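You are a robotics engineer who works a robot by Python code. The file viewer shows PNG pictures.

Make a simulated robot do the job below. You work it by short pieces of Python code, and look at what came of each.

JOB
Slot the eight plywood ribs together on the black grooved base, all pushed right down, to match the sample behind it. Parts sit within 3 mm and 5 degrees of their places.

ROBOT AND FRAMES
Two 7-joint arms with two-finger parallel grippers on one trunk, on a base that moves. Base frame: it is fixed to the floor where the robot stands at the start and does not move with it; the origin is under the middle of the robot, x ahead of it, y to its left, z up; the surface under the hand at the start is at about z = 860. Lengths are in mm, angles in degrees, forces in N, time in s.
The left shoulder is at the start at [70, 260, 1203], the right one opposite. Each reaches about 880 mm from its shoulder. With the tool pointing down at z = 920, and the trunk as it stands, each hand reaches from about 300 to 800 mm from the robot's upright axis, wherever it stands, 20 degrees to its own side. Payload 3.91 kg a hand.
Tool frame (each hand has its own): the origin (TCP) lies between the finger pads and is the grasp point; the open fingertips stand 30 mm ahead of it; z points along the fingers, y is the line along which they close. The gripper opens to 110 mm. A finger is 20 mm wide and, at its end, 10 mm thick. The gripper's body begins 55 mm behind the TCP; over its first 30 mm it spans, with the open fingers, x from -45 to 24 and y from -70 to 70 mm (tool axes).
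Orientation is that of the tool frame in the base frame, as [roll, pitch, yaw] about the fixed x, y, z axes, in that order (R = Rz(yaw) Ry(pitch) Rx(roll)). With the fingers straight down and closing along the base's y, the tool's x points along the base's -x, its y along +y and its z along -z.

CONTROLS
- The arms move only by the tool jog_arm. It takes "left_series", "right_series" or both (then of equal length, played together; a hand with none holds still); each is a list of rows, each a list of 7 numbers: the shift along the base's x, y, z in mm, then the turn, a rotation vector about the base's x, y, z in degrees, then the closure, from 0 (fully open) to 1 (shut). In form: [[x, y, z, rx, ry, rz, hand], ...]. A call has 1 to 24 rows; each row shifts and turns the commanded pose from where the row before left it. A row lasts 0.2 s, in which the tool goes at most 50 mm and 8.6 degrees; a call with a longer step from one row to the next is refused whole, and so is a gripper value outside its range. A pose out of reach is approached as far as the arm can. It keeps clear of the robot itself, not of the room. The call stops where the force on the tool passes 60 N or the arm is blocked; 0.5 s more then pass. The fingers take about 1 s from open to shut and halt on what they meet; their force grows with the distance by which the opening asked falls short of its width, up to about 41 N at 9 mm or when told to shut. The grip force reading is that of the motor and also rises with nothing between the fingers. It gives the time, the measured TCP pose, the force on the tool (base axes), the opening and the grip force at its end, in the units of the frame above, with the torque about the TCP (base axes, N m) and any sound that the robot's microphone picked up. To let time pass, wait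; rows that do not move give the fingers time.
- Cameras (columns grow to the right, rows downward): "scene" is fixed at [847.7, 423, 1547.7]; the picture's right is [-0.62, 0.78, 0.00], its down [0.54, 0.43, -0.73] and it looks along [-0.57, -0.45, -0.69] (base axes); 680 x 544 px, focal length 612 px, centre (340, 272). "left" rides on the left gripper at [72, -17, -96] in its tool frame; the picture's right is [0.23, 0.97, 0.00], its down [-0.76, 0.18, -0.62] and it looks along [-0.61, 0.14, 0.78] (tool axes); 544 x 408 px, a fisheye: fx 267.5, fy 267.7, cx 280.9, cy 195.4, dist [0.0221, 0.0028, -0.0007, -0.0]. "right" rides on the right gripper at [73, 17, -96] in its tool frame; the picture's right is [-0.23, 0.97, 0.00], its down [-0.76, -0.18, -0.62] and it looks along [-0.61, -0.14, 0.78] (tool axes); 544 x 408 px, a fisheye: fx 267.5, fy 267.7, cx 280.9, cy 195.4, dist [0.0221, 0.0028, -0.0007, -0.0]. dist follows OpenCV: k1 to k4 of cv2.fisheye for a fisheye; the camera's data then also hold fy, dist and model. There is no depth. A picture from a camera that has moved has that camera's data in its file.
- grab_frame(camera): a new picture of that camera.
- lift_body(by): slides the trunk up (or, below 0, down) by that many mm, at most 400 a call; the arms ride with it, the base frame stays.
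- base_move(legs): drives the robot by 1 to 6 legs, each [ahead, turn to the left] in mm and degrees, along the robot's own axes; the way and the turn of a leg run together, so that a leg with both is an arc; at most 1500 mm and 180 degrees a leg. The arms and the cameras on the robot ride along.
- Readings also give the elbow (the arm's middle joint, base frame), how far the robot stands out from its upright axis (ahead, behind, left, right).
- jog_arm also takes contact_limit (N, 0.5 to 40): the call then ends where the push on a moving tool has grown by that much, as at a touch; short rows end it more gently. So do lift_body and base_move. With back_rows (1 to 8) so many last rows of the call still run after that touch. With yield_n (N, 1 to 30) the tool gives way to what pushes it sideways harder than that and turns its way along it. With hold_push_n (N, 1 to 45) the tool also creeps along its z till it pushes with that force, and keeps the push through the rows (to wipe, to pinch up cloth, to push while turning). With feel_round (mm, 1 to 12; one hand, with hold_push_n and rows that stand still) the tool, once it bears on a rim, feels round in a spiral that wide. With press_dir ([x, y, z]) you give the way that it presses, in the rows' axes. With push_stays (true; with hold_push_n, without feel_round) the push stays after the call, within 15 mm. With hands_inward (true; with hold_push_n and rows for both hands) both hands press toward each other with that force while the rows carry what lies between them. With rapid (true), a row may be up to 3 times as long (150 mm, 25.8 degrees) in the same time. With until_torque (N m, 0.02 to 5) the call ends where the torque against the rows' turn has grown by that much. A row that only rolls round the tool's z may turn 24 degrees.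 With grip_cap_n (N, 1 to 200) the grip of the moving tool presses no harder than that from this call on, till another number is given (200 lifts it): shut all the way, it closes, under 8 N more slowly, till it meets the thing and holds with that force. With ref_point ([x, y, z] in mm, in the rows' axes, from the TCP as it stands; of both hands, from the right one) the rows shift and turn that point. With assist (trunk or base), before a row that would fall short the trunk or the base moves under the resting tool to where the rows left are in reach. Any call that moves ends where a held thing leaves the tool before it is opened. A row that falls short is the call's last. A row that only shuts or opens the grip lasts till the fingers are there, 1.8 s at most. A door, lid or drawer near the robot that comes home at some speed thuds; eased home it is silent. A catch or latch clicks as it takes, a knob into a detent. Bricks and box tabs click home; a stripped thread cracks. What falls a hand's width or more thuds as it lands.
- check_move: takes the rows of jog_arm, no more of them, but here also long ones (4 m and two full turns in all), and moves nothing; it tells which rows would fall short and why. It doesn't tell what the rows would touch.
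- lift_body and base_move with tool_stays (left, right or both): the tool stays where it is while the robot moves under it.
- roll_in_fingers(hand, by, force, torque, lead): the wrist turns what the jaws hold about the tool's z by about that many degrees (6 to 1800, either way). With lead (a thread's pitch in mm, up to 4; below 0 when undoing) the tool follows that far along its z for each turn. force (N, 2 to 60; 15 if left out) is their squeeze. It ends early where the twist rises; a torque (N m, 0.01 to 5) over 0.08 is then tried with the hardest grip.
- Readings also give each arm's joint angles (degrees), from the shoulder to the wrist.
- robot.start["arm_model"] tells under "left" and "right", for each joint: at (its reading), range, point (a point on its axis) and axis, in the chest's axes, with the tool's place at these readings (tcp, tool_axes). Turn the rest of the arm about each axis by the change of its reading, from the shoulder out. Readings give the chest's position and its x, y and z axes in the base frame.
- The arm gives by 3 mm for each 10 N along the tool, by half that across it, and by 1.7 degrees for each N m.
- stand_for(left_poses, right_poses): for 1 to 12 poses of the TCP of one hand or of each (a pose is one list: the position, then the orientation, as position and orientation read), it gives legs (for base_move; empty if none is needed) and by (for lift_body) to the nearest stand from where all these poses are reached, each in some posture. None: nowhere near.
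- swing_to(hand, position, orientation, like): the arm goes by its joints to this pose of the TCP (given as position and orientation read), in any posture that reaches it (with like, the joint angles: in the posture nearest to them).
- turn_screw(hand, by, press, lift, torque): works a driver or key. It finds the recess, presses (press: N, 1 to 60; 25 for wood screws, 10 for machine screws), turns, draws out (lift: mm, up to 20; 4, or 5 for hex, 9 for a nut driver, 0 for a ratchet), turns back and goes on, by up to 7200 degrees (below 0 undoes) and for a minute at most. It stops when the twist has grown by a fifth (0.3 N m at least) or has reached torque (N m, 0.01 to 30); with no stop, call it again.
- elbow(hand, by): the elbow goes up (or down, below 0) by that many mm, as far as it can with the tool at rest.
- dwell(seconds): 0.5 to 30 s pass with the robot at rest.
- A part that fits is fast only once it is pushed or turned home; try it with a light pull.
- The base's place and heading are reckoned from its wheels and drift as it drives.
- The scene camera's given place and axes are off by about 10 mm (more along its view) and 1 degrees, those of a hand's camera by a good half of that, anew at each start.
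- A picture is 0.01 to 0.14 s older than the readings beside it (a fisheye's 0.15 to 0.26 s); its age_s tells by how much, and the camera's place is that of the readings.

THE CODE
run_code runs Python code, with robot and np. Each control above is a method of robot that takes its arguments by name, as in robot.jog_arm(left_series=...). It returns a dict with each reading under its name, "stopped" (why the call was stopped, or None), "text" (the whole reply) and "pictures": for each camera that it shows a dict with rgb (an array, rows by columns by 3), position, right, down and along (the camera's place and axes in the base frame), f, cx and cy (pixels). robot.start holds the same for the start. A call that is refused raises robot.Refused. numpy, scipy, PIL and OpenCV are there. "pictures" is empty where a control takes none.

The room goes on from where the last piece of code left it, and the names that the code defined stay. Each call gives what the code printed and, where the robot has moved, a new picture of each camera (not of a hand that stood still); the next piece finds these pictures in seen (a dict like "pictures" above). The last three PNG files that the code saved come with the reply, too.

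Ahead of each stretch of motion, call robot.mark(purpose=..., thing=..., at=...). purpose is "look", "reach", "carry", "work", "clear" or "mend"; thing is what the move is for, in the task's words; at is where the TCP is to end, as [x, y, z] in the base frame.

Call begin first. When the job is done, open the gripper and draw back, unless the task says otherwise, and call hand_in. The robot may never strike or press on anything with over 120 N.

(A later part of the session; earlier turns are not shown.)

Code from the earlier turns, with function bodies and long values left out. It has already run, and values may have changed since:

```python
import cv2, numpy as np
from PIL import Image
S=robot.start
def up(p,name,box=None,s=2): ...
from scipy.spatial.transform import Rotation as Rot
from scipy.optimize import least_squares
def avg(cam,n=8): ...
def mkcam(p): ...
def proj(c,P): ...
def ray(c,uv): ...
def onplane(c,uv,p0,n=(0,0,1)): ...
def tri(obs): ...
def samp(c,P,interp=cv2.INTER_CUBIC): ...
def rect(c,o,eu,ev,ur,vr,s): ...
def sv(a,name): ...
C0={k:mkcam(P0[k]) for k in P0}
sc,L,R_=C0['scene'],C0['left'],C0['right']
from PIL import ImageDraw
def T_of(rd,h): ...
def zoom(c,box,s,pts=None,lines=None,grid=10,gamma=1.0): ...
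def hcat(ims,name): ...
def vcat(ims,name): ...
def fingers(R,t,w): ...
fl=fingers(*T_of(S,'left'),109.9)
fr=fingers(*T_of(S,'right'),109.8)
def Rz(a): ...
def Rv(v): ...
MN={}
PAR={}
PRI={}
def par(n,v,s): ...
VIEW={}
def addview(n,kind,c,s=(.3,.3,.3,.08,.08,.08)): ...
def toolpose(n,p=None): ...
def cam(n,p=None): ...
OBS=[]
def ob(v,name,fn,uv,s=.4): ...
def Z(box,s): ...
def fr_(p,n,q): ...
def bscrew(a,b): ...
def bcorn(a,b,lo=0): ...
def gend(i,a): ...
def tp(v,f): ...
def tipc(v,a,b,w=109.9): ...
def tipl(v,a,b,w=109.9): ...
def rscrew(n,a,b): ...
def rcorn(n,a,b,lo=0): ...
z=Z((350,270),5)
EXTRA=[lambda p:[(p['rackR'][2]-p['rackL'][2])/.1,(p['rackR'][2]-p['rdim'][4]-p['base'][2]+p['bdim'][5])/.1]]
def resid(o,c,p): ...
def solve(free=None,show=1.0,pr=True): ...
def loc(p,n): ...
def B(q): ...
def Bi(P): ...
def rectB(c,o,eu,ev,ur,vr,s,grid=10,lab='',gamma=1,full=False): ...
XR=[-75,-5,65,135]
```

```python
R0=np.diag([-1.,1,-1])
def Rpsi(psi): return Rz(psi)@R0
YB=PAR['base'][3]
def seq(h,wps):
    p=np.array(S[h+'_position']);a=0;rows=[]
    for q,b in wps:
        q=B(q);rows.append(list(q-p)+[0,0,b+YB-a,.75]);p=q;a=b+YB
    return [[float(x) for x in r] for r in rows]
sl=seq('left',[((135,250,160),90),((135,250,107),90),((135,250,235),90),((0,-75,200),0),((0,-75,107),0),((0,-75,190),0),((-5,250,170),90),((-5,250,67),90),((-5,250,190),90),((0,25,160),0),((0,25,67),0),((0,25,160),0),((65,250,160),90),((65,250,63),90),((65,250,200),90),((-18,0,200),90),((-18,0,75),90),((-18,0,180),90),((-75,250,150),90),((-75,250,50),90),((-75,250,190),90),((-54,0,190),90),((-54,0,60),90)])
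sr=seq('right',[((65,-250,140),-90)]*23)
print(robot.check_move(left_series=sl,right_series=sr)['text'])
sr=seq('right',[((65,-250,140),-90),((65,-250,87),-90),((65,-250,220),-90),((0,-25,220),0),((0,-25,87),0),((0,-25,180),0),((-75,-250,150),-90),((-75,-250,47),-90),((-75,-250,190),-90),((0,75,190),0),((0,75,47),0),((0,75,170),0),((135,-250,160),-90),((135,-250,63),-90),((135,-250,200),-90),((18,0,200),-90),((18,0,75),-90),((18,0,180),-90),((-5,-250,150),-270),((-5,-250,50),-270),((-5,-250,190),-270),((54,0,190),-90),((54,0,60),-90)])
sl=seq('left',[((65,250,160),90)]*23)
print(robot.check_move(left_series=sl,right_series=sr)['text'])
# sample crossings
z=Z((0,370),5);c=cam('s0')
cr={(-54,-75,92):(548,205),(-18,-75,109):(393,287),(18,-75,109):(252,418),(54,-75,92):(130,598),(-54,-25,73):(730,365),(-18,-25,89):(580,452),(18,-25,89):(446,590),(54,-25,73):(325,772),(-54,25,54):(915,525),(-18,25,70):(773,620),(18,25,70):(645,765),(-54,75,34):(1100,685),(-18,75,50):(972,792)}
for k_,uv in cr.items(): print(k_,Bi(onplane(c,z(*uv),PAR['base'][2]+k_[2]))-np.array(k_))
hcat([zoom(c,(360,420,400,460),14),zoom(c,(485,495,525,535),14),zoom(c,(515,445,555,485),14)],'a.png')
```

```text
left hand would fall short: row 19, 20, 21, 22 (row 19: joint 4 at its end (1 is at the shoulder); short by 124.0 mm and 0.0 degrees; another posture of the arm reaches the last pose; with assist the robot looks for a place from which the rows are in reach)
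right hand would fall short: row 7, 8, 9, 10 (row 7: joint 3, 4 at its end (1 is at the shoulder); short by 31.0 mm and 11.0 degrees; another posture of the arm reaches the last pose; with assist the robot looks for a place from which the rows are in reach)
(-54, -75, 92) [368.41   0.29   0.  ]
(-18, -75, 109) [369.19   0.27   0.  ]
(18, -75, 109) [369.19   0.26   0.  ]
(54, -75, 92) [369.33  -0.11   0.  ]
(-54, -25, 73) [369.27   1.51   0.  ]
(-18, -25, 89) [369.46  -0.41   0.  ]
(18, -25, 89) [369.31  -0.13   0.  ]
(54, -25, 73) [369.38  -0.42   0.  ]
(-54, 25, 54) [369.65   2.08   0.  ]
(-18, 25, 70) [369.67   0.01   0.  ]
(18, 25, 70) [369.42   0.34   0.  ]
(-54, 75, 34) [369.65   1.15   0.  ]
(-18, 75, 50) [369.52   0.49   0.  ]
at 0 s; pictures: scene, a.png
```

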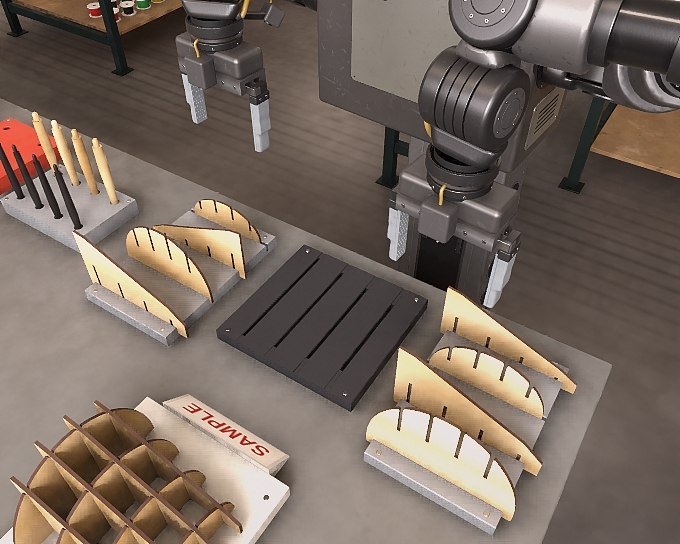

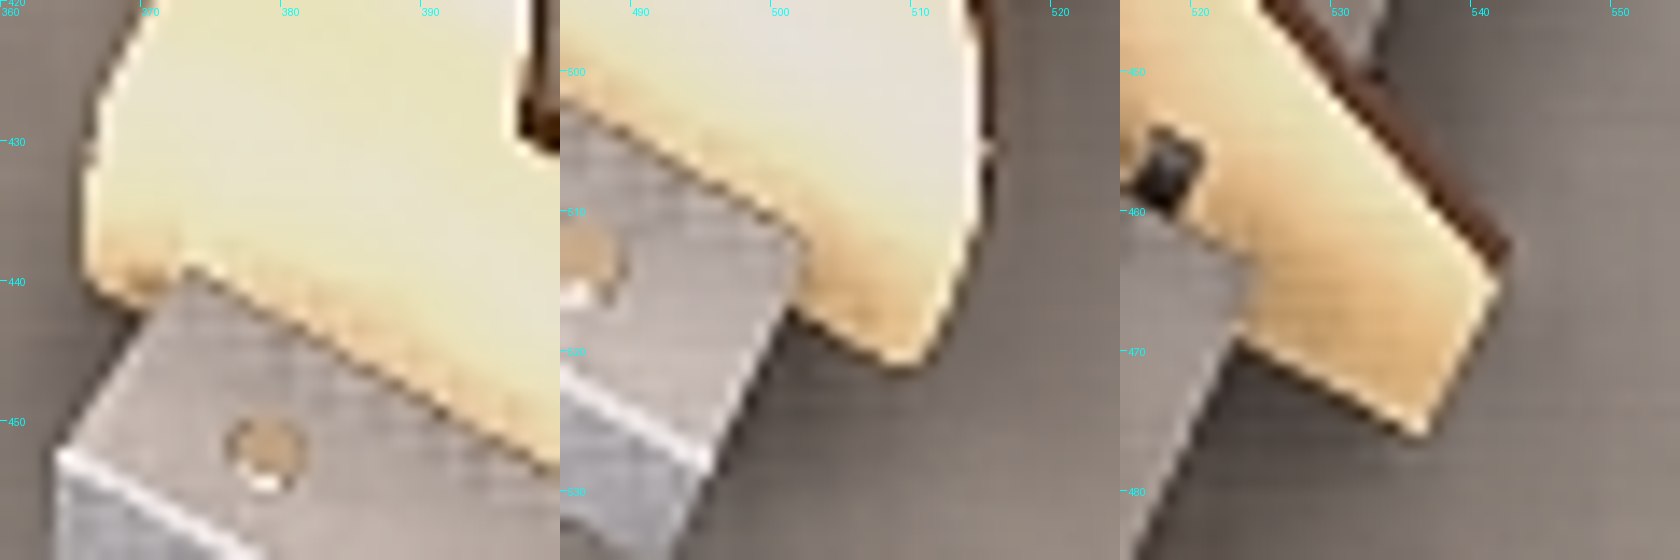

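```python
AM=S['arm_model']
def fk(h,q):
    m=AM[h];R=np.eye(3);t=np.zeros(3);pts=[]
    for i in range(7):
        a=np.array(m['axis'][i]);p=np.array(m['point'][i]);pts.append(R@p+t)
        Ri=Rv(a/np.linalg.norm(a)*(q[i]-m['at'][i]));t=t+R@(p-Ri@p);R=R@Ri
    return R@np.array(m['tool_axes']).T,R@np.array(m['tcp'])+t,np.array(pts)
def ik(h,P,psi,q0,chest,w=.02):
    rg=np.array(AM[h]['range']);mid=rg.mean(1);hw=(rg[:,1]-rg[:,0])/2
    def F(q):
        R,t,_=fk(h,q);return np.concatenate([t+chest-P,3*np.degrees(Rot.from_matrix(R@Rpsi(psi).T).as_rotvec()),w*30*((q-mid)/hw)**5,w*.1*(q-q0)])
    r=least_squares(F,np.clip(q0,rg[:,0]+.1,rg[:,1]-.1),bounds=(rg[:,0],rg[:,1]));return r.x,np.abs(r.fun[:6]).max()
WL=[((135,250,107),90),((135,250,235),90),((0,-75,200),0),((0,-75,107),0),((-5,250,67),90),((-5,250,190),90),((0,25,160),0),((0,25,67),0),((-75,250,50),90),((-75,250,190),90),((-54,0,190),90),((-54,0,60),90)]
WR=[((65,-250,87),-90),((0,-25,220),0),((-75,-250,47),-90),((-75,-250,190),-90),((0,75,190),0),((0,75,47),0),((135,-250,63),-90),((18,0,75),-90),((-5,-250,50),-270),((-5,-250,190),-270),((54,0,190),-90),((54,0,60),-90)]
ps=lambda W:[[float(x) for x in list(B(q))+list(Rot.from_matrix(Rpsi(a+YB)).as_euler('xyz',degrees=True))] for q,a in W]
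print(robot.stand_for(left_poses=ps(WL),right_poses=ps(WR))['text'])
for ch in([0,0,1403],[-120,0,1203],[-120,0,1303]):
    print(ch)
    for h,W in(('left',WL),('right',WR)):
        q=np.array(AM[h]['at'])
        for P,a in W:
            q,e=ik(h,B(P),a+YB,q,np.array(ch));print(h,P,a,np.round(q),round(e,1),np.round(fk(h,q)[2][3]+ch))
```

```text
legs: [[-75.0, 0.0]]
by: 0.0
[0, 0, 1403]
left (135, 250, 107) 90 [  81.   37. -112.   93.  -63.   -8. -120.] 0.0 [ 383.  465. 1343.]
left (135, 250, 235) 90 [ 102.   39. -120.  105.  -66.    3. -110.] 0.0 [ 379.  475. 1453.]
left (0, -75, 200) 0 [  97.  -10. -117.  102.  -61.    1. -154.] 0.0 [ 436.  167. 1437.]
left (0, -75, 107) 0 [  85.  -11. -121.   92.  -60.   -6. -162.] 0.0 [ 433.  161. 1353.]
left (-5, 250, 67) 90 [  71.   44. -112.  116.  -62.  -28. -107.] 0.0 [ 343.  500. 1294.]
left (-5, 250, 190) 90 [  94.   44. -121.  133.  -67.  -16.  -90.] 0.0 [ 363.  502. 1410.]
left (0, 25, 160) 0 [  92.    3. -121.  114.  -60.  -10. -158.] 0.0 [ 449.  256. 1404.]
left (0, 25, 67) 0 [  82.    2. -127.  102.  -54.  -16. -167.] 0.0 [ 442.  247. 1329.]
left (-75, 250, 50) 90 [  63.   45. -113.  124.  -63.  -38. -102.] 0.0 [ 323.  505. 1262.]
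left (-75, 250, 190) 90 [ 105.   31. -147.  144.  -46.  -27.  -81.] 2.0 [ 397.  443. 1462.]
left (-54, 0, 190) 90 [  95.   -3. -117.  122.  -64.  -10.  -54.] 0.0 [ 446.  211. 1423.]
left (-54, 0, 60) 90 [  74.   -1. -119.  105.  -65.  -23.  -71.] 0.0 [ 428.  229. 1281.]
right (65, -250, 87) -90 [  79.   26. -113.   96.  -63.  -13. -116.] 0.0 [ 413. -402. 1322.]
right (0, -25, 220) 0 [ 102.   -7. -118.  108.  -59.    2. -161.] 0.0 [ 436. -184. 1465.]
right (-75, -250, 47) -90 [  68.   31. -116.  117.  -63.  -33. -103.] 0.0 [ 379. -432. 1265.]
right (-75, -250, 190) -90 [  94.   28. -123.  138.  -65.  -19.  -80.] 0.0 [ 417. -414. 1413.]
right (0, 75, 190) 0 [  94.  -21. -115.   89.  -64.    5. -165.] 0.0 [ 413.  -98. 1415.]
right (0, 75, 47) 0 [  78.  -23. -129.   75.  -52.   -4. -172.] 6.6 [ 397.  -90. 1312.]
right (135, -250, 63) -90 [  76.   20. -113.   75.  -61.   -5. -128.] 0.0 [ 423. -360. 1306.]
right (18, 0, 75) -90 [  75.   -9. -114.   83.  -67.  -12.  -92.] 0.0 [ 423. -173. 1296.]
right (-5, -250, 50) -270 [  81.  -10. -147.  132.  -84.  -52. -172.] 103.7 [ 431. -175. 1321.]
right (-5, -250, 190) -270 [  95.  -18. -147.  144.  -84.  -46. -172.] 92.6 [ 426. -129. 1408.]
right (54, 0, 190) -90 [  93.   -9. -114.   90.  -65.    3.  -85.] 0.0 [ 439. -172. 1411.]
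right (54, 0, 60) -90 [  73.  -10. -113.   72.  -66.  -10. -102.] 0.0 [ 418. -167. 1283.]
[-120, 0, 1203]
left (135, 250, 107) 90 [ 108.   25. -125.   74.  -68.   23. -127.] 0.0 [ 292.  397. 1295.]
left (135, 250, 235) 90 [ 123.   20. -134.   71.  -71.   39. -130.] 0.0 [ 265.  370. 1384.]
left (0, -75, 200) 0 [ 128.  -12. -128.   85.  -45.   40. -165.] 0.0 [ 250.  159. 1412.]
left (0, -75, 107) 0 [ 116.  -12. -128.   85.  -48.   29. -166.] 0.0 [ 287.  157. 1345.]
left (-5, 250, 67) 90 [ 108.   38. -121.  112.  -66.    5. -104.] 0.0 [ 253.  474. 1283.]
left (-5, 250, 190) 90 [ 127.   37. -125.  114.  -68.   22. -103.] 0.0 [ 216.  467. 1379.]
left (0, 25, 160) 0 [ 124.    2. -129.  100.  -48.   28. -169.] 0.0 [ 274.  251. 1400.]
left (0, 25, 67) 0 [ 112.    1. -130.   98.  -48.   17. -170.] 0.0 [ 308.  245. 1329.]
left (-75, 250, 50) 90 [ 106.   41. -121.  127.  -66.   -3.  -93.] 0.0 [ 245.  490. 1270.]
left (-75, 250, 190) 90 [ 130.   41. -122.  131.  -68.   19.  -90.] 0.0 [ 193.  489. 1384.]
left (-54, 0, 190) 90 [ 123.    4. -113.  107.  -61.   25.  -72.] 0.0 [ 276.  257. 1398.]
left (-54, 0, 60) 90 [ 105.    2. -116.  105.  -62.    8.  -74.] 0.0 [ 319.  247. 1289.]
right (65, -250, 87) -90 [ 106.   19. -122.   83.  -66.   18. -121.] 0.0 [ 306. -357. 1290.]
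right (0, -25, 220) 0 [ 134.  -10. -133.   90.  -37.   43. -171.] 0.0 [ 231. -170. 1441.]
right (-75, -250, 47) -90 [ 104.   29. -120.  118.  -64.    1.  -99.] 0.0 [ 286. -422. 1274.]
right (-75, -250, 190) -90 [ 126.   30. -120.  121.  -65.   21.  -97.] 0.0 [ 237. -424. 1390.]
right (0, 75, 190) 0 [ 127.  -23. -129.   74.  -43.   46. -169.] 0.0 [ 233.  -90. 1390.]
right (0, 75, 47) 0 [ 108.  -23. -131.   73.  -45.   28. -172.] 4.9 [ 279.  -91. 1288.]
right (135, -250, 63) -90 [ 100.    8. -126.   54.  -66.   28. -136.] 0.0 [ 325. -289. 1250.]
right (18, 0, 75) -90 [ 104.  -10. -116.   76.  -65.   20.  -97.] 0.0 [ 310. -166. 1278.]
right (-5, -250, 50) -270 [ 107.  -13. -147.  144.  -84.  -51. -172.] 127.2 [ 307. -159. 1283.]
right (-5, -250, 190) -270 [ 119.  -16. -147.  144.  -84.  -49. -172.] 163.9 [ 277. -143. 1356.]
right (54, 0, 190) -90 [ 117.  -14. -121.   65.  -66.   39. -104.] 0.0 [ 278. -144. 1353.]
right (54, 0, 60) -90 [ 101.  -14. -119.   63.  -66.   23. -106.] 0.0 [ 308. -145. 1254.]
[-120, 0, 1303]
left (135, 250, 107) 90 [  95.   25. -120.   68.  -65.   14. -131.] 0.0 [ 304.  396. 1317.]
left (135, 250, 235) 90 [ 112.   24. -127.   74.  -68.   26. -127.] 0.0 [ 287.  394. 1416.]
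left (0, -75, 200) 0 [ 115.  -12. -128.   84.  -49.   28. -167.] 0.0 [ 289.  157. 1438.]
left (0, -75, 107) 0 [ 103.  -14. -131.   79.  -49.   20. -170.] 0.0 [ 308.  148. 1363.]
left (-5, 250, 67) 90 [  91.   38. -117.  105.  -64.   -5. -110.] 0.0 [ 265.  471. 1297.]
left (-5, 250, 190) 90 [ 111.   38. -122.  113.  -67.    8. -103.] 0.0 [ 248.  474. 1401.]
left (0, 25, 160) 0 [ 111.    1. -130.   98.  -49.   16. -170.] 0.0 [ 310.  245. 1422.]
left (0, 25, 67) 0 [ 101.   -2. -137.   92.  -43.   10. -172.] 0.0 [ 324.  225. 1355.]
left (-75, 250, 50) 90 [  88.   41. -118.  118.  -65.  -15. -101.] 0.0 [ 253.  487. 1278.]
left (-75, 250, 190) 90 [ 113.   41. -121.  130.  -67.    3.  -91.] 0.0 [ 234.  491. 1404.]
left (-54, 0, 190) 90 [ 109.    3. -115.  106.  -62.   12.  -73.] 0.0 [ 312.  249. 1415.]
left (-54, 0, 60) 90 [  90.    2. -117.   96.  -63.   -2.  -81.] 0.0 [ 329.  243. 1292.]
right (65, -250, 87) -90 [  93.   18. -118.   76.  -64.    9. -126.] 0.0 [ 318. -354. 1307.]
right (0, -25, 220) 0 [ 121.  -11. -133.   90.  -41.   30. -172.] 0.0 [ 276. -167. 1473.]
right (-75, -250, 47) -90 [  89.   29. -118.  109.  -63.  -10. -107.] 0.0 [ 294. -419. 1280.]
right (-75, -250, 190) -90 [ 111.   30. -119.  120.  -65.    6.  -98.] 0.0 [ 275. -424. 1410.]
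right (0, 75, 190) 0 [ 113.  -23. -129.   74.  -47.   33. -172.] 2.2 [ 269.  -90. 1419.]
right (0, 75, 47) 0 [  96.  -23. -137.   69.  -40.   19. -172.] 13.5 [ 290.  -93. 1315.]
right (135, -250, 63) -90 [  87.    5. -124.   43.  -63.   23. -141.] 0.0 [ 328. -271. 1269.]
right (18, 0, 75) -90 [  90.  -11. -115.   67.  -66.    9. -104.] 0.0 [ 315. -159. 1287.]
right (-5, -250, 50) -270 [  95.  -10. -147.  134.  -84.  -53. -172.] 118.1 [ 321. -180. 1312.]
right (-5, -250, 190) -270 [ 110.  -14. -147.  144.  -84.  -50. -172.] 136.9 [ 300. -153. 1403.]
right (54, 0, 190) -90 [ 104.  -13. -119.   64.  -66.   26. -105.] 0.0 [ 304. -147. 1378.]
right (54, 0, 60) -90 [  86.  -15. -117.   51.  -67.   13. -115.] 0.0 [ 306. -133. 1266.]
at 0 s; pictures: scene
```

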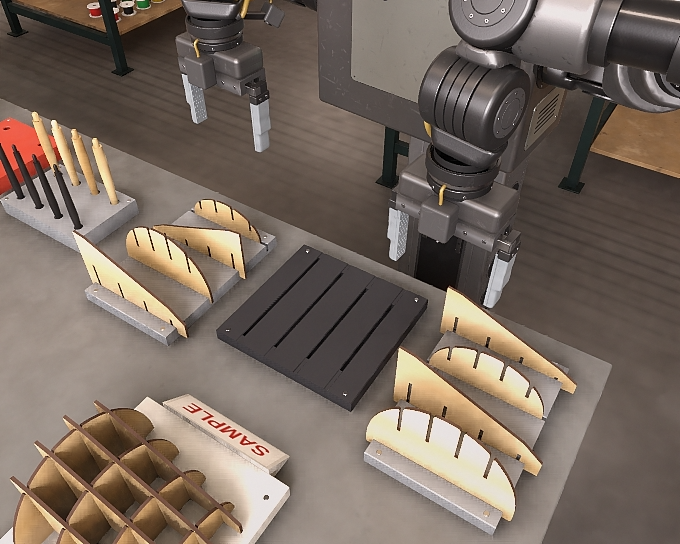

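```python
def seq(h,wps,dx):
    p=np.array(S[h+'_position']);a=0;rows=[]
    for q,b in wps:
        q=B(q)+[dx,0,0];rows.append(list(q-p)+[0,0,b+YB-a,.75]);p=q;a=b+YB
    return [[float(x) for x in r] for r in rows]
for dx in(75,100):
  for a in(0,180):
    sl=seq('left',[((135,250,160),90),((135,250,107),90),((135,250,235),90),((0,-75,200),a),((0,-75,107),a),((0,-75,190),a),((-5,250,170),90),((-5,250,67),90),((-5,250,190),90),((0,25,160),a),((0,25,67),a),((0,25,160),a),((65,250,160),90),((65,250,63),90),((65,250,200),90),((-18,0,200),90),((-18,0,75),90),((-18,0,180),90),((-75,250,150),90),((-75,250,50),90),((-75,250,170),90),((-54,0,170),90),((-54,0,60),90)],dx)
    sr=seq('right',[((65,-250,140),-90)]*23,dx)
    print(dx,a,robot.check_move(left_series=sl,right_series=sr)['text'])
    sr=seq('right',[((65,-250,140),-90),((65,-250,87),-90),((65,-250,220),-90),((0,-25,220),-a),((0,-25,87),-a),((0,-25,180),-a),((-75,-250,150),-90),((-75,-250,47),-90),((-75,-250,190),-90),((0,75,190),-a),((0,75,47),-a),((0,75,170),-a),((135,-250,160),-90),((135,-250,63),-90),((135,-250,200),-90),((18,0,200),-90),((18,0,75),-90),((18,0,180),-90),((-5,-250,150),-90),((-5,-250,50),-90),((-5,-250,190),-90),((54,0,190),-270),((54,0,60),-270)],dx)
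    sl=seq('left',[((65,250,160),90)]*23,dx)
    print(dx,a,robot.check_move(left_series=sl,right_series=sr)['text'])
print(onplane(cam('s0'),[(572,187),(388,183),(122,72)],0))
```

```text
75 0 every row is in reach
75 0 every row is in reach
75 180 every row is in reach
75 180 every row is in reach
100 0 every row is in reach
100 0 right hand would fall short: row 10 (row 10: the arm would meet the robot's body; short by 6.0 mm and 2.0 degrees; another posture of the arm reaches the last pose; with assist the robot looks for a place from which the rows are in reach)
100 180 every row is in reach
100 180 every row is in reach
[[-1380.71   -65.16     0.  ]
 [ -933.85  -689.29     0.  ]
 [ -885.21 -2373.63     0.  ]]
at 0 s; pictures: scene
```

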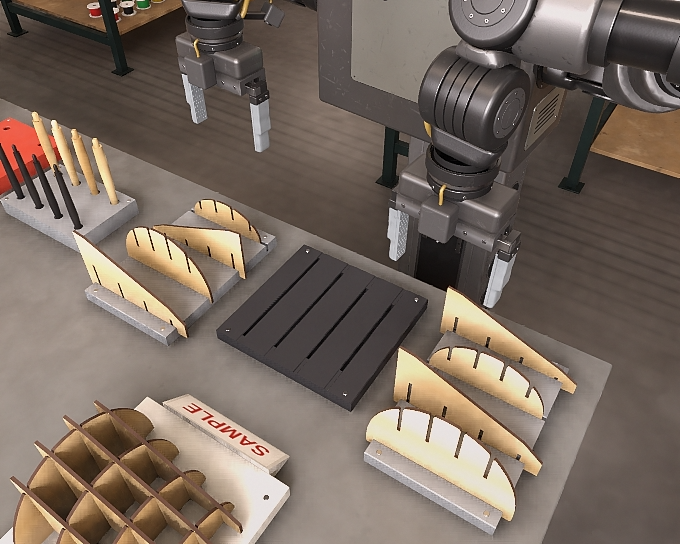

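```python
robot.mark(purpose='reach',thing='plywood ribs in the racks',at=[400,219,1084])
r=robot.base_move(legs=[[-75,0]],tool_stays='both')
print(r['text']);RD=r
for h in('left','right'):
    c=mkcam(robot.grab_frame(camera=h)['pictures'][h]);Rt,tt=T_of(r,h);print(h,Rt.T@(c['t']-tt),np.degrees(Rot.from_matrix(Rt.T@c['R']@MN[h][0].T).as_rotvec()))
```

```text
time_s: 0.6
left_position: [400.6, 216.8, 1082.7]
left_orientation: [-179.8, 0.1, -179.8]
left_wrist_force: [-0.4, -0.3, 0.9]
left_wrist_torque: [0.0, 0.01, -0.01]
left_grip_width: 109.9
left_finger_force: 0.0
left_joint angles: [118.0, 35.6, -93.9, 132.2, -83.7, 25.1, -172.5]
left_elbow: [359.0, 457.1, 1351.5]
right_position: [357.0, -152.1, 1105.9]
right_orientation: [179.9, 0.1, -179.9]
right_wrist_force: [0.0, -0.6, -0.3]
right_wrist_torque: [0.02, 0.0, -0.01]
right_grip_width: 109.8
right_finger_force: 0.1
right_joint angles: [120.6, 25.7, -87.5, 137.1, -79.2, 30.1, -155.0]
right_elbow: [374.4, -397.1, 1384.5]
trunk travel left (down, up): [-713.0, 227.0]
robot x, y, heading: [0.6, -2.6, -0.0]
stands out: [454.0, 284.0, 521.0, 462.0]
chest position: [-1.2, 0.3, 1202.7]
chest axes: [[1.0, 0.0, 0.0003], [0.0, 1.0, 0.0], [-0.0003, 0.0, 1.0]]
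cut short: leg 1
left [ 73.69 -17.28 -96.17] [-0.09  0.06 -0.02]
right [ 72.9  16.4 -96.6] [ 0.01 -0.   -0.  ]
at 1 s; pictures: scene
```

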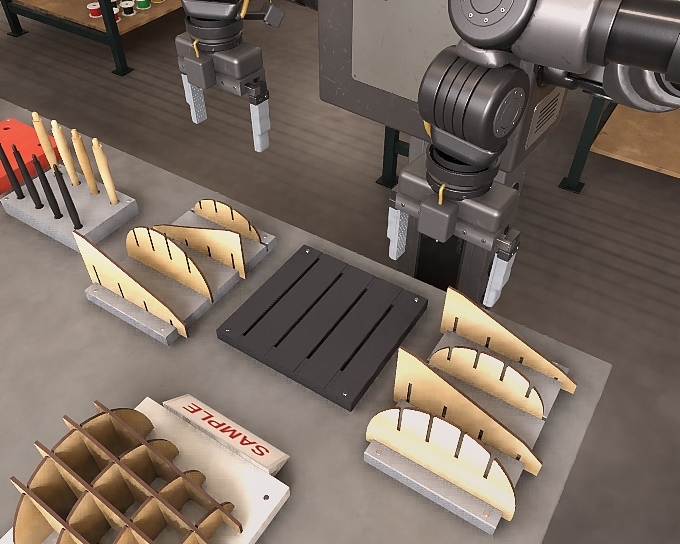

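```python
print(r['stopped'])
for h in('left','right'): print(mkcam(robot.grab_frame(camera=h)['pictures'][h])['t'])
robot.mark(purpose='reach',thing='plywood ribs in the racks',at=[325,218,1083])
r=robot.base_move(legs=[[-75,0]])
print(r['text']);RD=r
for h in('left','right'):
    c=mkcam(robot.grab_frame(camera=h)['pictures'][h]);Rt,tt=T_of(r,h);print(h,c['t'],Rt.T@(c['t']-tt),np.degrees(Rot.from_matrix(Rt.T@c['R']@MN[h][0].T).as_rotvec()))
```

```text
None
[ 326.8  199.6 1178.8]
[ 283.9 -136.  1202.4]
time_s: 2.4
left_position: [326.8, 216.4, 1082.5]
left_orientation: [-179.9, -0.1, -180.0]
left_wrist_force: [0.5, 0.7, 0.9]
left_wrist_torque: [-0.03, 0.01, 0.0]
left_grip_width: 109.9
left_finger_force: 0.1
left_joint angles: [118.0, 35.6, -93.9, 132.2, -83.7, 25.1, -172.5]
left_elbow: [283.7, 455.2, 1354.1]
right_position: [281.3, -152.4, 1104.7]
right_orientation: [179.9, -0.1, 179.7]
right_wrist_force: [-0.7, -0.1, -0.4]
right_wrist_torque: [-0.01, 0.04, 0.02]
right_grip_width: 109.8
right_finger_force: 0.1
right_joint angles: [120.6, 25.7, -87.4, 137.2, -79.2, 30.1, -154.9]
right_elbow: [296.0, -397.5, 1383.1]
trunk travel left (down, up): [-713.0, 227.0]
robot x, y, heading: [-78.3, -1.3, -0.2]
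stands out: [456.0, 284.0, 521.0, 462.0]
chest position: [-74.9, -0.2, 1203.3]
chest axes: [[1.0, -0.0037, -0.0016], [0.0037, 1.0, -0.0001], [0.0016, 0.0001, 1.0]]
left [ 256.4  200.2 1178.9] [ 70.57 -16.37 -96.25] [0.13 0.04 0.03]
right [ 209.3 -136.4 1200.8] [ 72.25  15.79 -95.95] [ 0.06  0.   -0.12]
at 2 s; pictures: scene, right, left
```

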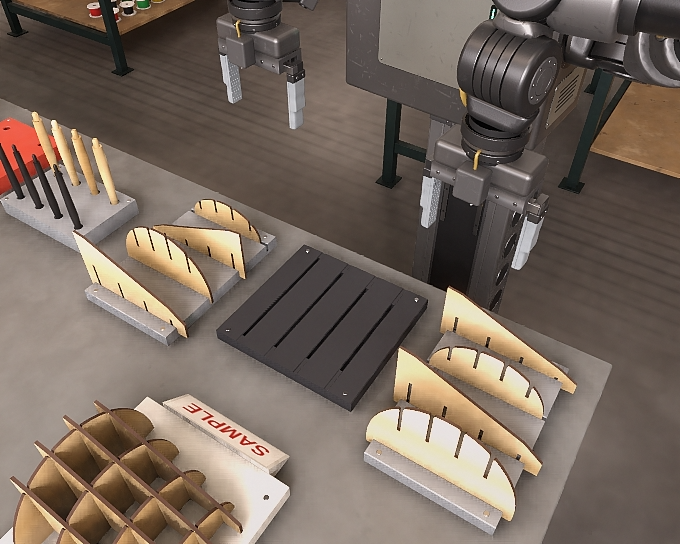

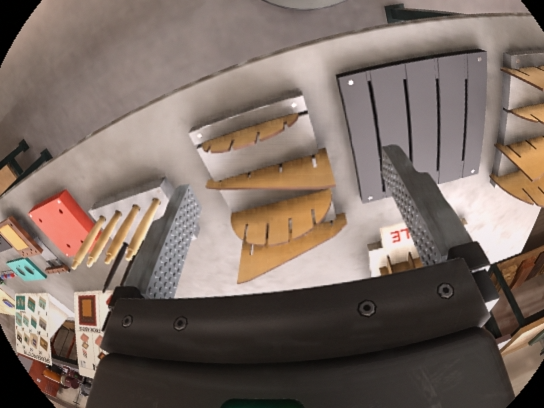

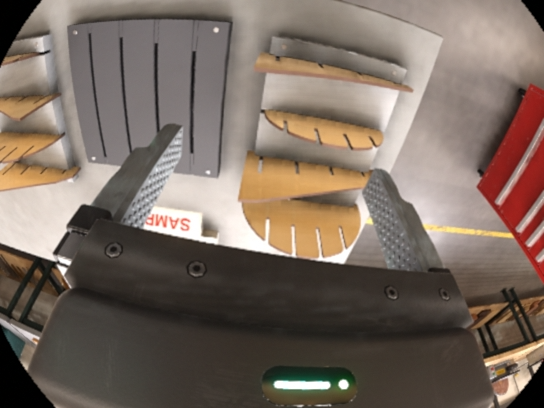

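```python
from scipy.ndimage import map_coordinates, gaussian_filter
from matplotlib.path import Path as MPath
```

```text
Traceback (most recent call last):
  File "code12", line 3, in <module>
    from matplotlib.path import Path as MPath
ModuleNotFoundError: No module named 'matplotlib'
at 2 s; pictures: none, as the robot has not moved
```

```python
from scipy.ndimage import map_coordinates, gaussian_filter
G=dict(t=4.,dep=13.,da=0.,dh=0.,sw=4.4,sb=0.5,yt=-96.,yl=102.,ht=1.5,hl0=18.5,hl1=28.5,uh=0.,usb=0.,bx=110.,by=114.5,gw=4.4,gl=0.,gz=-.6,rz=0.)
AA=[96,88,80,72];HH=[112,92,72,52];GY=[-75,-25,25,75];SX=[-54,-18,18,54]
def hh(i,x): return HH[i]*np.sqrt(1-(x/AA[i])**2)
def outline(kind,g):
    # returns points, flag for segment i->i+1 usable
    P=[];F=[]
    def A(x,z,f=1):P.append((x,z));F.append(f)
    w=g['sw']/2
    if kind[0]=='A':
        i=int(kind[1]);a=AA[i]+g['da'];h=HH[i]+g['dh'];e=lambda x:h*np.sqrt(max(0,1-(x/a)**2))
        A(a,-g['dep']+1.5,0);A(a-1.5,-g['dep']);A(-a+1.5,-g['dep'],0);A(-a,-g['dep']+1.5)
        xs=[-a]+[v for s in SX for v in(s-w-1.5,s+w+1.5)]+[a]
        for j in range(5):
            n=9 if j in(0,4) else 5
            for k,th in enumerate(np.linspace(np.arccos(xs[2*j]/a),np.arccos(xs[2*j+1]/a),n)): A(a*np.cos(th),h*np.sin(th),0 if(k==n-1 and j<4) else 1)
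            if j<4:
                s=SX[j];zb=hh(i,s)/2+g['sb'];A(s-w,e(s-w)-4);A(s-w,zb,2);A(s+w,zb);A(s+w,e(s+w)-4,0)
    else:
        x=54 if kind=='Uo' else 18
        A(g['yt'],0);A(g['yt'],hh(0,x)+g['ht']+g['uh'])
        for i in range(4):A(GY[i],hh(i,x)+g['uh'])
        A(g['yl'],g['hl0'] if x==54 else g['hl1']);A(g['yl'],0)
        for i in(3,2,1,0):
            s=GY[i];zb=hh(i,x)/2+g['usb'];A(s+w+1.5,0,0);A(s+w,4);A(s+w,zb,2);A(s-w,zb);A(s-w,4,0);A(s-w-1.5,0)
    return np.array(P),np.array(F)
# rib frame: u along, n normal, z up ; R columns
RY=Rz(90);RYF=Rz(-90)
RIB={'A3':('A3',RY,(-75,-250)),'UoR':('Uo',RYF,(-5,-250)),'A1':('A1',RY,(65,-250)),'UiR':('Ui',RY,(135,-250)),'UoL':('Uo',RY,(-75,250)),'A2':('A2',RY,(-5,250)),'UiL':('Ui',RY,(65,250)),'A0':('A0',RY,(135,250))}
ST={n:dict(kind=k,R=R.copy(),t=np.array([xy[0],xy[1],0. if k[0]=='A' else -13.]),where='rack') for n,(k,R,xy) in RIB.items()}
def toB(c):
    c=dict(c);c['t']=Bi(c['t']);c['R']=Rz(-PAR['base'][3])@c['R'];return c
def inpoly(P,Q):
    x,y=Q[:,0][:,None],Q[:,1][:,None];a=P;b=np.roll(P,-1,0)
    with np.errstate(all='ignore'): m=((a[:,1]>y)!=(b[:,1]>y))&(x<(b[:,0]-a[:,0])*(y-a[:,1])/(b[:,1]-a[:,1])+a[:,0])
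    return m.sum(1)%2==1
def hitbox(o,X,lo,hi):
    d=X-o
    with np.errstate(all='ignore'): a=(np.array(lo)-o)/d;b=(np.array(hi)-o)/d
    t0=np.minimum(a,b).max(1);t1=np.maximum(a,b).min(1);return (t0<t1)&(t0<1)&(t1>0)
def handboxes(w,own):
    b=[((-12.5,w/2-.5,-60),(12.5,w/2+12.5,32)),((-12.5,-w/2-12.5,-60),(12.5,-w/2+.5,32)),((-13,w/2-.5,-60),(13,w/2+18,6)),((-13,-w/2-18,-60),(13,-w/2+.5,6)),((-15,w/2-1,-60),(15,w/2+20,-40)),((-15,-w/2-20,-60),(15,-w/2+1,-40)),((-47,-72,-130),(27,72,-52))]
    if not own: b+=[((-55,-55,-330),(55,55,-110)),((20,-45,-135),(110,45,-70))]
    return b
def occl(c,X,st,hands,skip=None,rib=False):
    o=c['t'];m=np.zeros(len(X),bool)
    for n,s in st.items():
        if n==skip: continue
        P,_=outline(s['kind'],G);hull=cv2.convexHull(P.astype(np.float32))[:,0];ce=hull.mean(0);hull=hull+2.5*(hull-ce)/np.linalg.norm(hull-ce,axis=1,keepdims=True)
        ol=(o-s['t'])@s['R'];Xl=(X-s['t'])@s['R']
        for off in(-4,0,4):
            with np.errstate(all='ignore'): k=(off-ol[1])/(Xl[:,1]-ol[1])
            Q=ol+k[:,None]*(Xl-ol);m|=(k>0)&(k<1)&inpoly(hull,Q[:,[0,2]])
        m|=(abs(Xl[:,1])<4)&inpoly(hull,Xl[:,[0,2]])
    if rib:
        for lo,hi in(((-100,-337,-20),(160,-163,3)),((-100,163,-20),(160,337,3)),((-110,-115,-20),(110,115,1.0))): m|=hitbox(o,X,lo,hi)
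    for (Rt,tt,w) in hands:
        ol=(o-tt)@Rt;Xl=(X-tt)@Rt
        for lo,hi in handboxes(w,np.linalg.norm(ol)<150): m|=hitbox(ol,Xl,lo,hi)
    uv=proj(c,X);H,W=c['img'].shape[:2];m|=(uv[:,0]<5)|(uv[:,1]<5)|(uv[:,0]>W-5)|(uv[:,1]>H-5)
    if c['dist'] is not None: m|=np.hypot(uv[:,0]-272,uv[:,1]-204)<288
    return m
def basesegs(g):
    S_=[];bx,by=g['bx'],g['by']
    S_+=[((bx,-by,0),(bx,by,0)),((-bx,-by,0),(-bx,by,0)),((-bx,by,0),(bx,by,0)),((-bx,-by,0),(bx,-by,0))]
    for i in range(4):
        a=AA[i]+g['gl'];y=GY[i];w=g['gw']/2;z=g['gz']
        S_+=[((-a,y-w,z),(a,y-w,z)),((-a,y+w,z),(a,y+w,z)),((a,y-w,0),(a,y+w,0)),((-a,y-w,0),(-a,y+w,0))]
    return np.array(S_,float)
def segs(name,st,g,side):
    if name=='base': return basesegs(g)
    s=st[name];P,F=outline(s['kind'],g);X=np.stack([P[:,0],np.full(len(P),side*g['t']/2),P[:,1]],1)@s['R'].T+s['t']
    return np.stack([X,np.roll(X,-1,0)],1)
def measure(c,st,hands,names,rad=2.5,step=3.,thr=6):
    img=c['img'];out=[]
    for name in names:
        side=0
        if name=='base':
            o=c['t'];F=np.array([o[0]<G['bx'],o[0]>-G['bx'],o[1]<G['by'],o[1]>-G['by']]+[1,1,2,2]*4,int)
            if c['dist'] is not None: F[:4]=0
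        else:
            s=st[name];side=np.sign(((c['t']-s['t'])@s['R'])[1]);F=outline(s['kind'],G)[1]
        Sg=segs(name,st,G,side);uv=proj(c,Sg);ln=np.linalg.norm(uv[:,1]-uv[:,0],axis=1);I=[];T=[]
        for i in range(len(Sg)):
            if F[i]==0 or ln[i]<2.5: continue
            n=1 if F[i]==2 else max(1,int((ln[i]-2)/step));I+=[i]*n;T+=list(.5+(np.arange(n)-(n-1)/2)*step/ln[i])
        if not I: continue
        I=np.array(I);T=np.array(T);X=Sg[I,0]+T[:,None]*(Sg[I,1]-Sg[I,0])
        ok=~occl(c,X,st,hands,name,name!='base');I,T,X=I[ok],T[ok],X[ok]
        if len(I)==0: continue
        D=Sg[I,1]-Sg[I,0];D/=np.linalg.norm(D,axis=1,keepdims=True);p=proj(c,X);tg=proj(c,X+.2*D)-p;tg/=np.linalg.norm(tg,axis=1,keepdims=True);nr=np.stack([-tg[:,1],tg[:,0]],1)
        ss=np.arange(-rad-1,rad+1.01,.25);pr=0
        for a in(-1,0,1):
            q=p[:,None]+ss[None,:,None]*nr[:,None]+a*tg[:,None]*np.where(F[I]==2,.5,1)[:,None,None]-.5
            pr=pr+cv2.remap(img,q[...,0].astype(np.float32),q[...,1].astype(np.float32),cv2.INTER_CUBIC)/3
        gr=gaussian_filter(pr,(0,2,0),order=(0,1,0),mode='nearest')*4
        if name=='base':
            gm=gr.mean(2);ce=np.zeros((len(I),3));gi=np.maximum(I-4,0)//4;ce[:,1]=np.where(I<4,0,np.array(GY)[gi]);inw=ce-X;inw[:,2]=0;inw-=(inw*D).sum(1,keepdims=True)*D
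            sg=np.sign(((proj(c,X+.01*inw)-p)*nr).sum(1));gm=-gm*sg[:,None]
        else:
            nn=st[name]['R'][:,1];inw=np.cross(nn,D);sg=np.sign(((proj(c,X+.2*inw)-p)*nr).sum(1))
            gm=np.sqrt((gr**2).mean(2));wood=(gr[...,0]-gr[...,2])*sg[:,None]
            edgevis=((c['t']-X)*inw).sum(1)<0
            ew=np.abs(((proj(c,X-side*G['t']*nn)-p)*nr).sum(1))
            gm=np.where((edgevis&(ew>.8))[:,None],(gr[...,:2].mean(2))*sg[:,None],gm*((wood>-1)|(c['dist'] is None)))
        gm=gm[:,3:-3];s2=ss[3:-3];j=gm.argmax(1);ar=np.arange(len(j));ok=(j>0)&(j<len(s2)-1)&(gm[ar,j]>thr);j=np.clip(j,1,len(s2)-2)
        a,b,cc=gm[ar,j-1],gm[ar,j],gm[ar,j+1];ok&=(a>0)&(cc>0);off=s2[j]+.25*.5*(a-cc)/(a-2*b+cc-1e-9)
        if ok.sum(): out.append(dict(name=name,side=side,I=I[ok],T=T[ok],X=X[ok],uv=(p+off[:,None]*nr)[ok],n=nr[ok],w=np.where(F[I]==2,1.5,1.)[ok]))
    return out
SCR=np.array([(a*100,b*100,.3) for a in(-1,1) for b in(-1,1)]+[(30+a*120,y+b*70,.3) for y in(-250,250) for a in(-1,1) for b in(-1,1)],float)
def screws(c,st,hands,idx=range(4)):
    out=[]
    for i in idx:
        X=SCR[i]
        if occl(c,X+np.array([(0,0,0),(4,4,0),(-4,4,0),(4,-4,0),(-4,-4,0)]),st,hands).any(): continue
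        a=rect(c,X,(1,0,0),(0,1,0),(-6,6),(-6,6),5).mean(2);bg=np.median(a);m=(a>bg+.45*(np.percentile(a,97)-bg))
        ar=m.sum()/25
        if 20<ar<45:
            v,u=np.nonzero(m);Y=X+[(u.mean()+.5)/5-6,(v.mean()+.5)/5-6,0];uv=proj(c,Y)
            out.append(dict(name='scr',X=np.array([X,X]),uv=np.array([uv,uv]),n=np.eye(2),w=np.array([4.,4.]),ar=ar))
    return out
def pert(c,e,piv=None):
    c=dict(c);Rm=Rv(e[3:]);piv=c['t'] if piv is None else piv;c['t']=piv+Rm@(c['t']-piv)+e[:3];c['R']=Rm@c['R'];return c
def cat(ms): return [np.concatenate([m[k] for m in ms]) for k in('X','uv','n','w')]
def fitcam(c,st,handsf,names=None,rads=(4,2.5,1.5,1.25),pr=True):
    names=names or ['base']+[n for n in st if st[n]['where']!='hand'];c0=c
    for rad in rads:
        hands=handsf(c);ms=measure(c,st,hands,names,rad)+(screws(c,st,hands) if c['dist'] is not None else []);X,uv,n,w=cat(ms)
        def F(e):
            d=pert(c,e);return np.concatenate([((proj(d,X)-uv)*n).sum(1)*w,(d['t']-c0['t'])/3,np.degrees(Rot.from_matrix(d['R']@c0['R'].T).as_rotvec())/ROTSIG])
        r=least_squares(F,np.zeros(6),loss='soft_l1' if rad>2 else 'cauchy',f_scale=.6);c=pert(c,r.x)
    if pr: print('fit n',len(X),'rms',np.round(np.median(abs(r.fun[:-6]/w))*1.48,2),'dt',c['t']-c0['t'],'dr',np.degrees(Rot.from_matrix(c['R']@c0['R'].T).as_rotvec()))
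    return c,ms
ROTSIG=.3
def show(c,ms,name=None,s=2.5,box=None):
    box=box or (0,0,c['img'].shape[1],c['img'].shape[0]);im=zoom(c,box,s,grid=0);d=ImageDraw.Draw(im)
    X,uv,n,w=cat(ms);p=proj(c,X);e=((p-uv)*n).sum(1)
    for a,ee in zip((p-box[:2])*s,e): d.rectangle([a[0]-1,a[1]-1,a[0],a[1]],fill=(0,255,0) if abs(ee)<.6 else (255,0,0))
    if name: im.save(name)
    return im
def mount(h):
    e=PAR[h];return MN[h][0]@Rv(e[3:]),MN[h][1]+e[:3]
MT={h:mount(h) for h in('left','right')};print(MT['left'][1],MT['right'][1])
def tool_of(c,h):
    Rm,tm=MT[h];Rt=c['R']@Rm.T;return Rt,c['t']-Rt@tm
P1={c:avg(c,8) for c in ['scene','left','right']}
addview('l1','left',mkcam(P1['left']),(1,1,1,.1,.1,.1));addview('r1','right',mkcam(P1['right']),(1,1,1,.1,.1,.1));addview('s1','scene',mkcam(P1['scene']))
VB={};MS={}
for v in('l0','r0','l1','r1','s1'):
    h=VIEW[v][0];hf=(lambda c,h=h:[(*tool_of(c,h),110)]) if h!='scene' else (lambda c:[])
    VB[v],MS[v]=fitcam(toB(cam(v)),ST,hf);print([round(m['ar']) for m in MS[v] if m['name']=='scr'])
show(VB['l1'],MS['l1'],'a.png',3,(0,0,544,300));show(VB['r1'],MS['r1'],'b.png',4,(150,30,544,300));show(VB['s1'],MS['s1'],'c.png',3,(50,180,600,544))
```

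```text
[ 75.02 -18.72 -98.27] [ 84.39  18.09 -93.12]
fit n 8 rms 0.17 dt [-0.15 -0.22  0.18] dr [-0.02 -0.01  0.02]
[]
fit n 22 rms 0.15 dt [-0.03  0.22  0.39] dr [ 0.04  0.01 -0.  ]
[]
fit n 4 rms 0.83 dt [-0.81 -0.11  0.03] dr [-0.01  0.03 -0.05]
[]
fit n 4 rms 0.23 dt [-0.29  0.17 -0.  ] dr [0.01 0.01 0.01]
[]
fit n 917 rms 0.21 dt [-0.04 -0.83  0.81] dr [ 0.08 -0.03  0.  ]
[]
at 2 s; pictures: a.png, b.png, c.png
```

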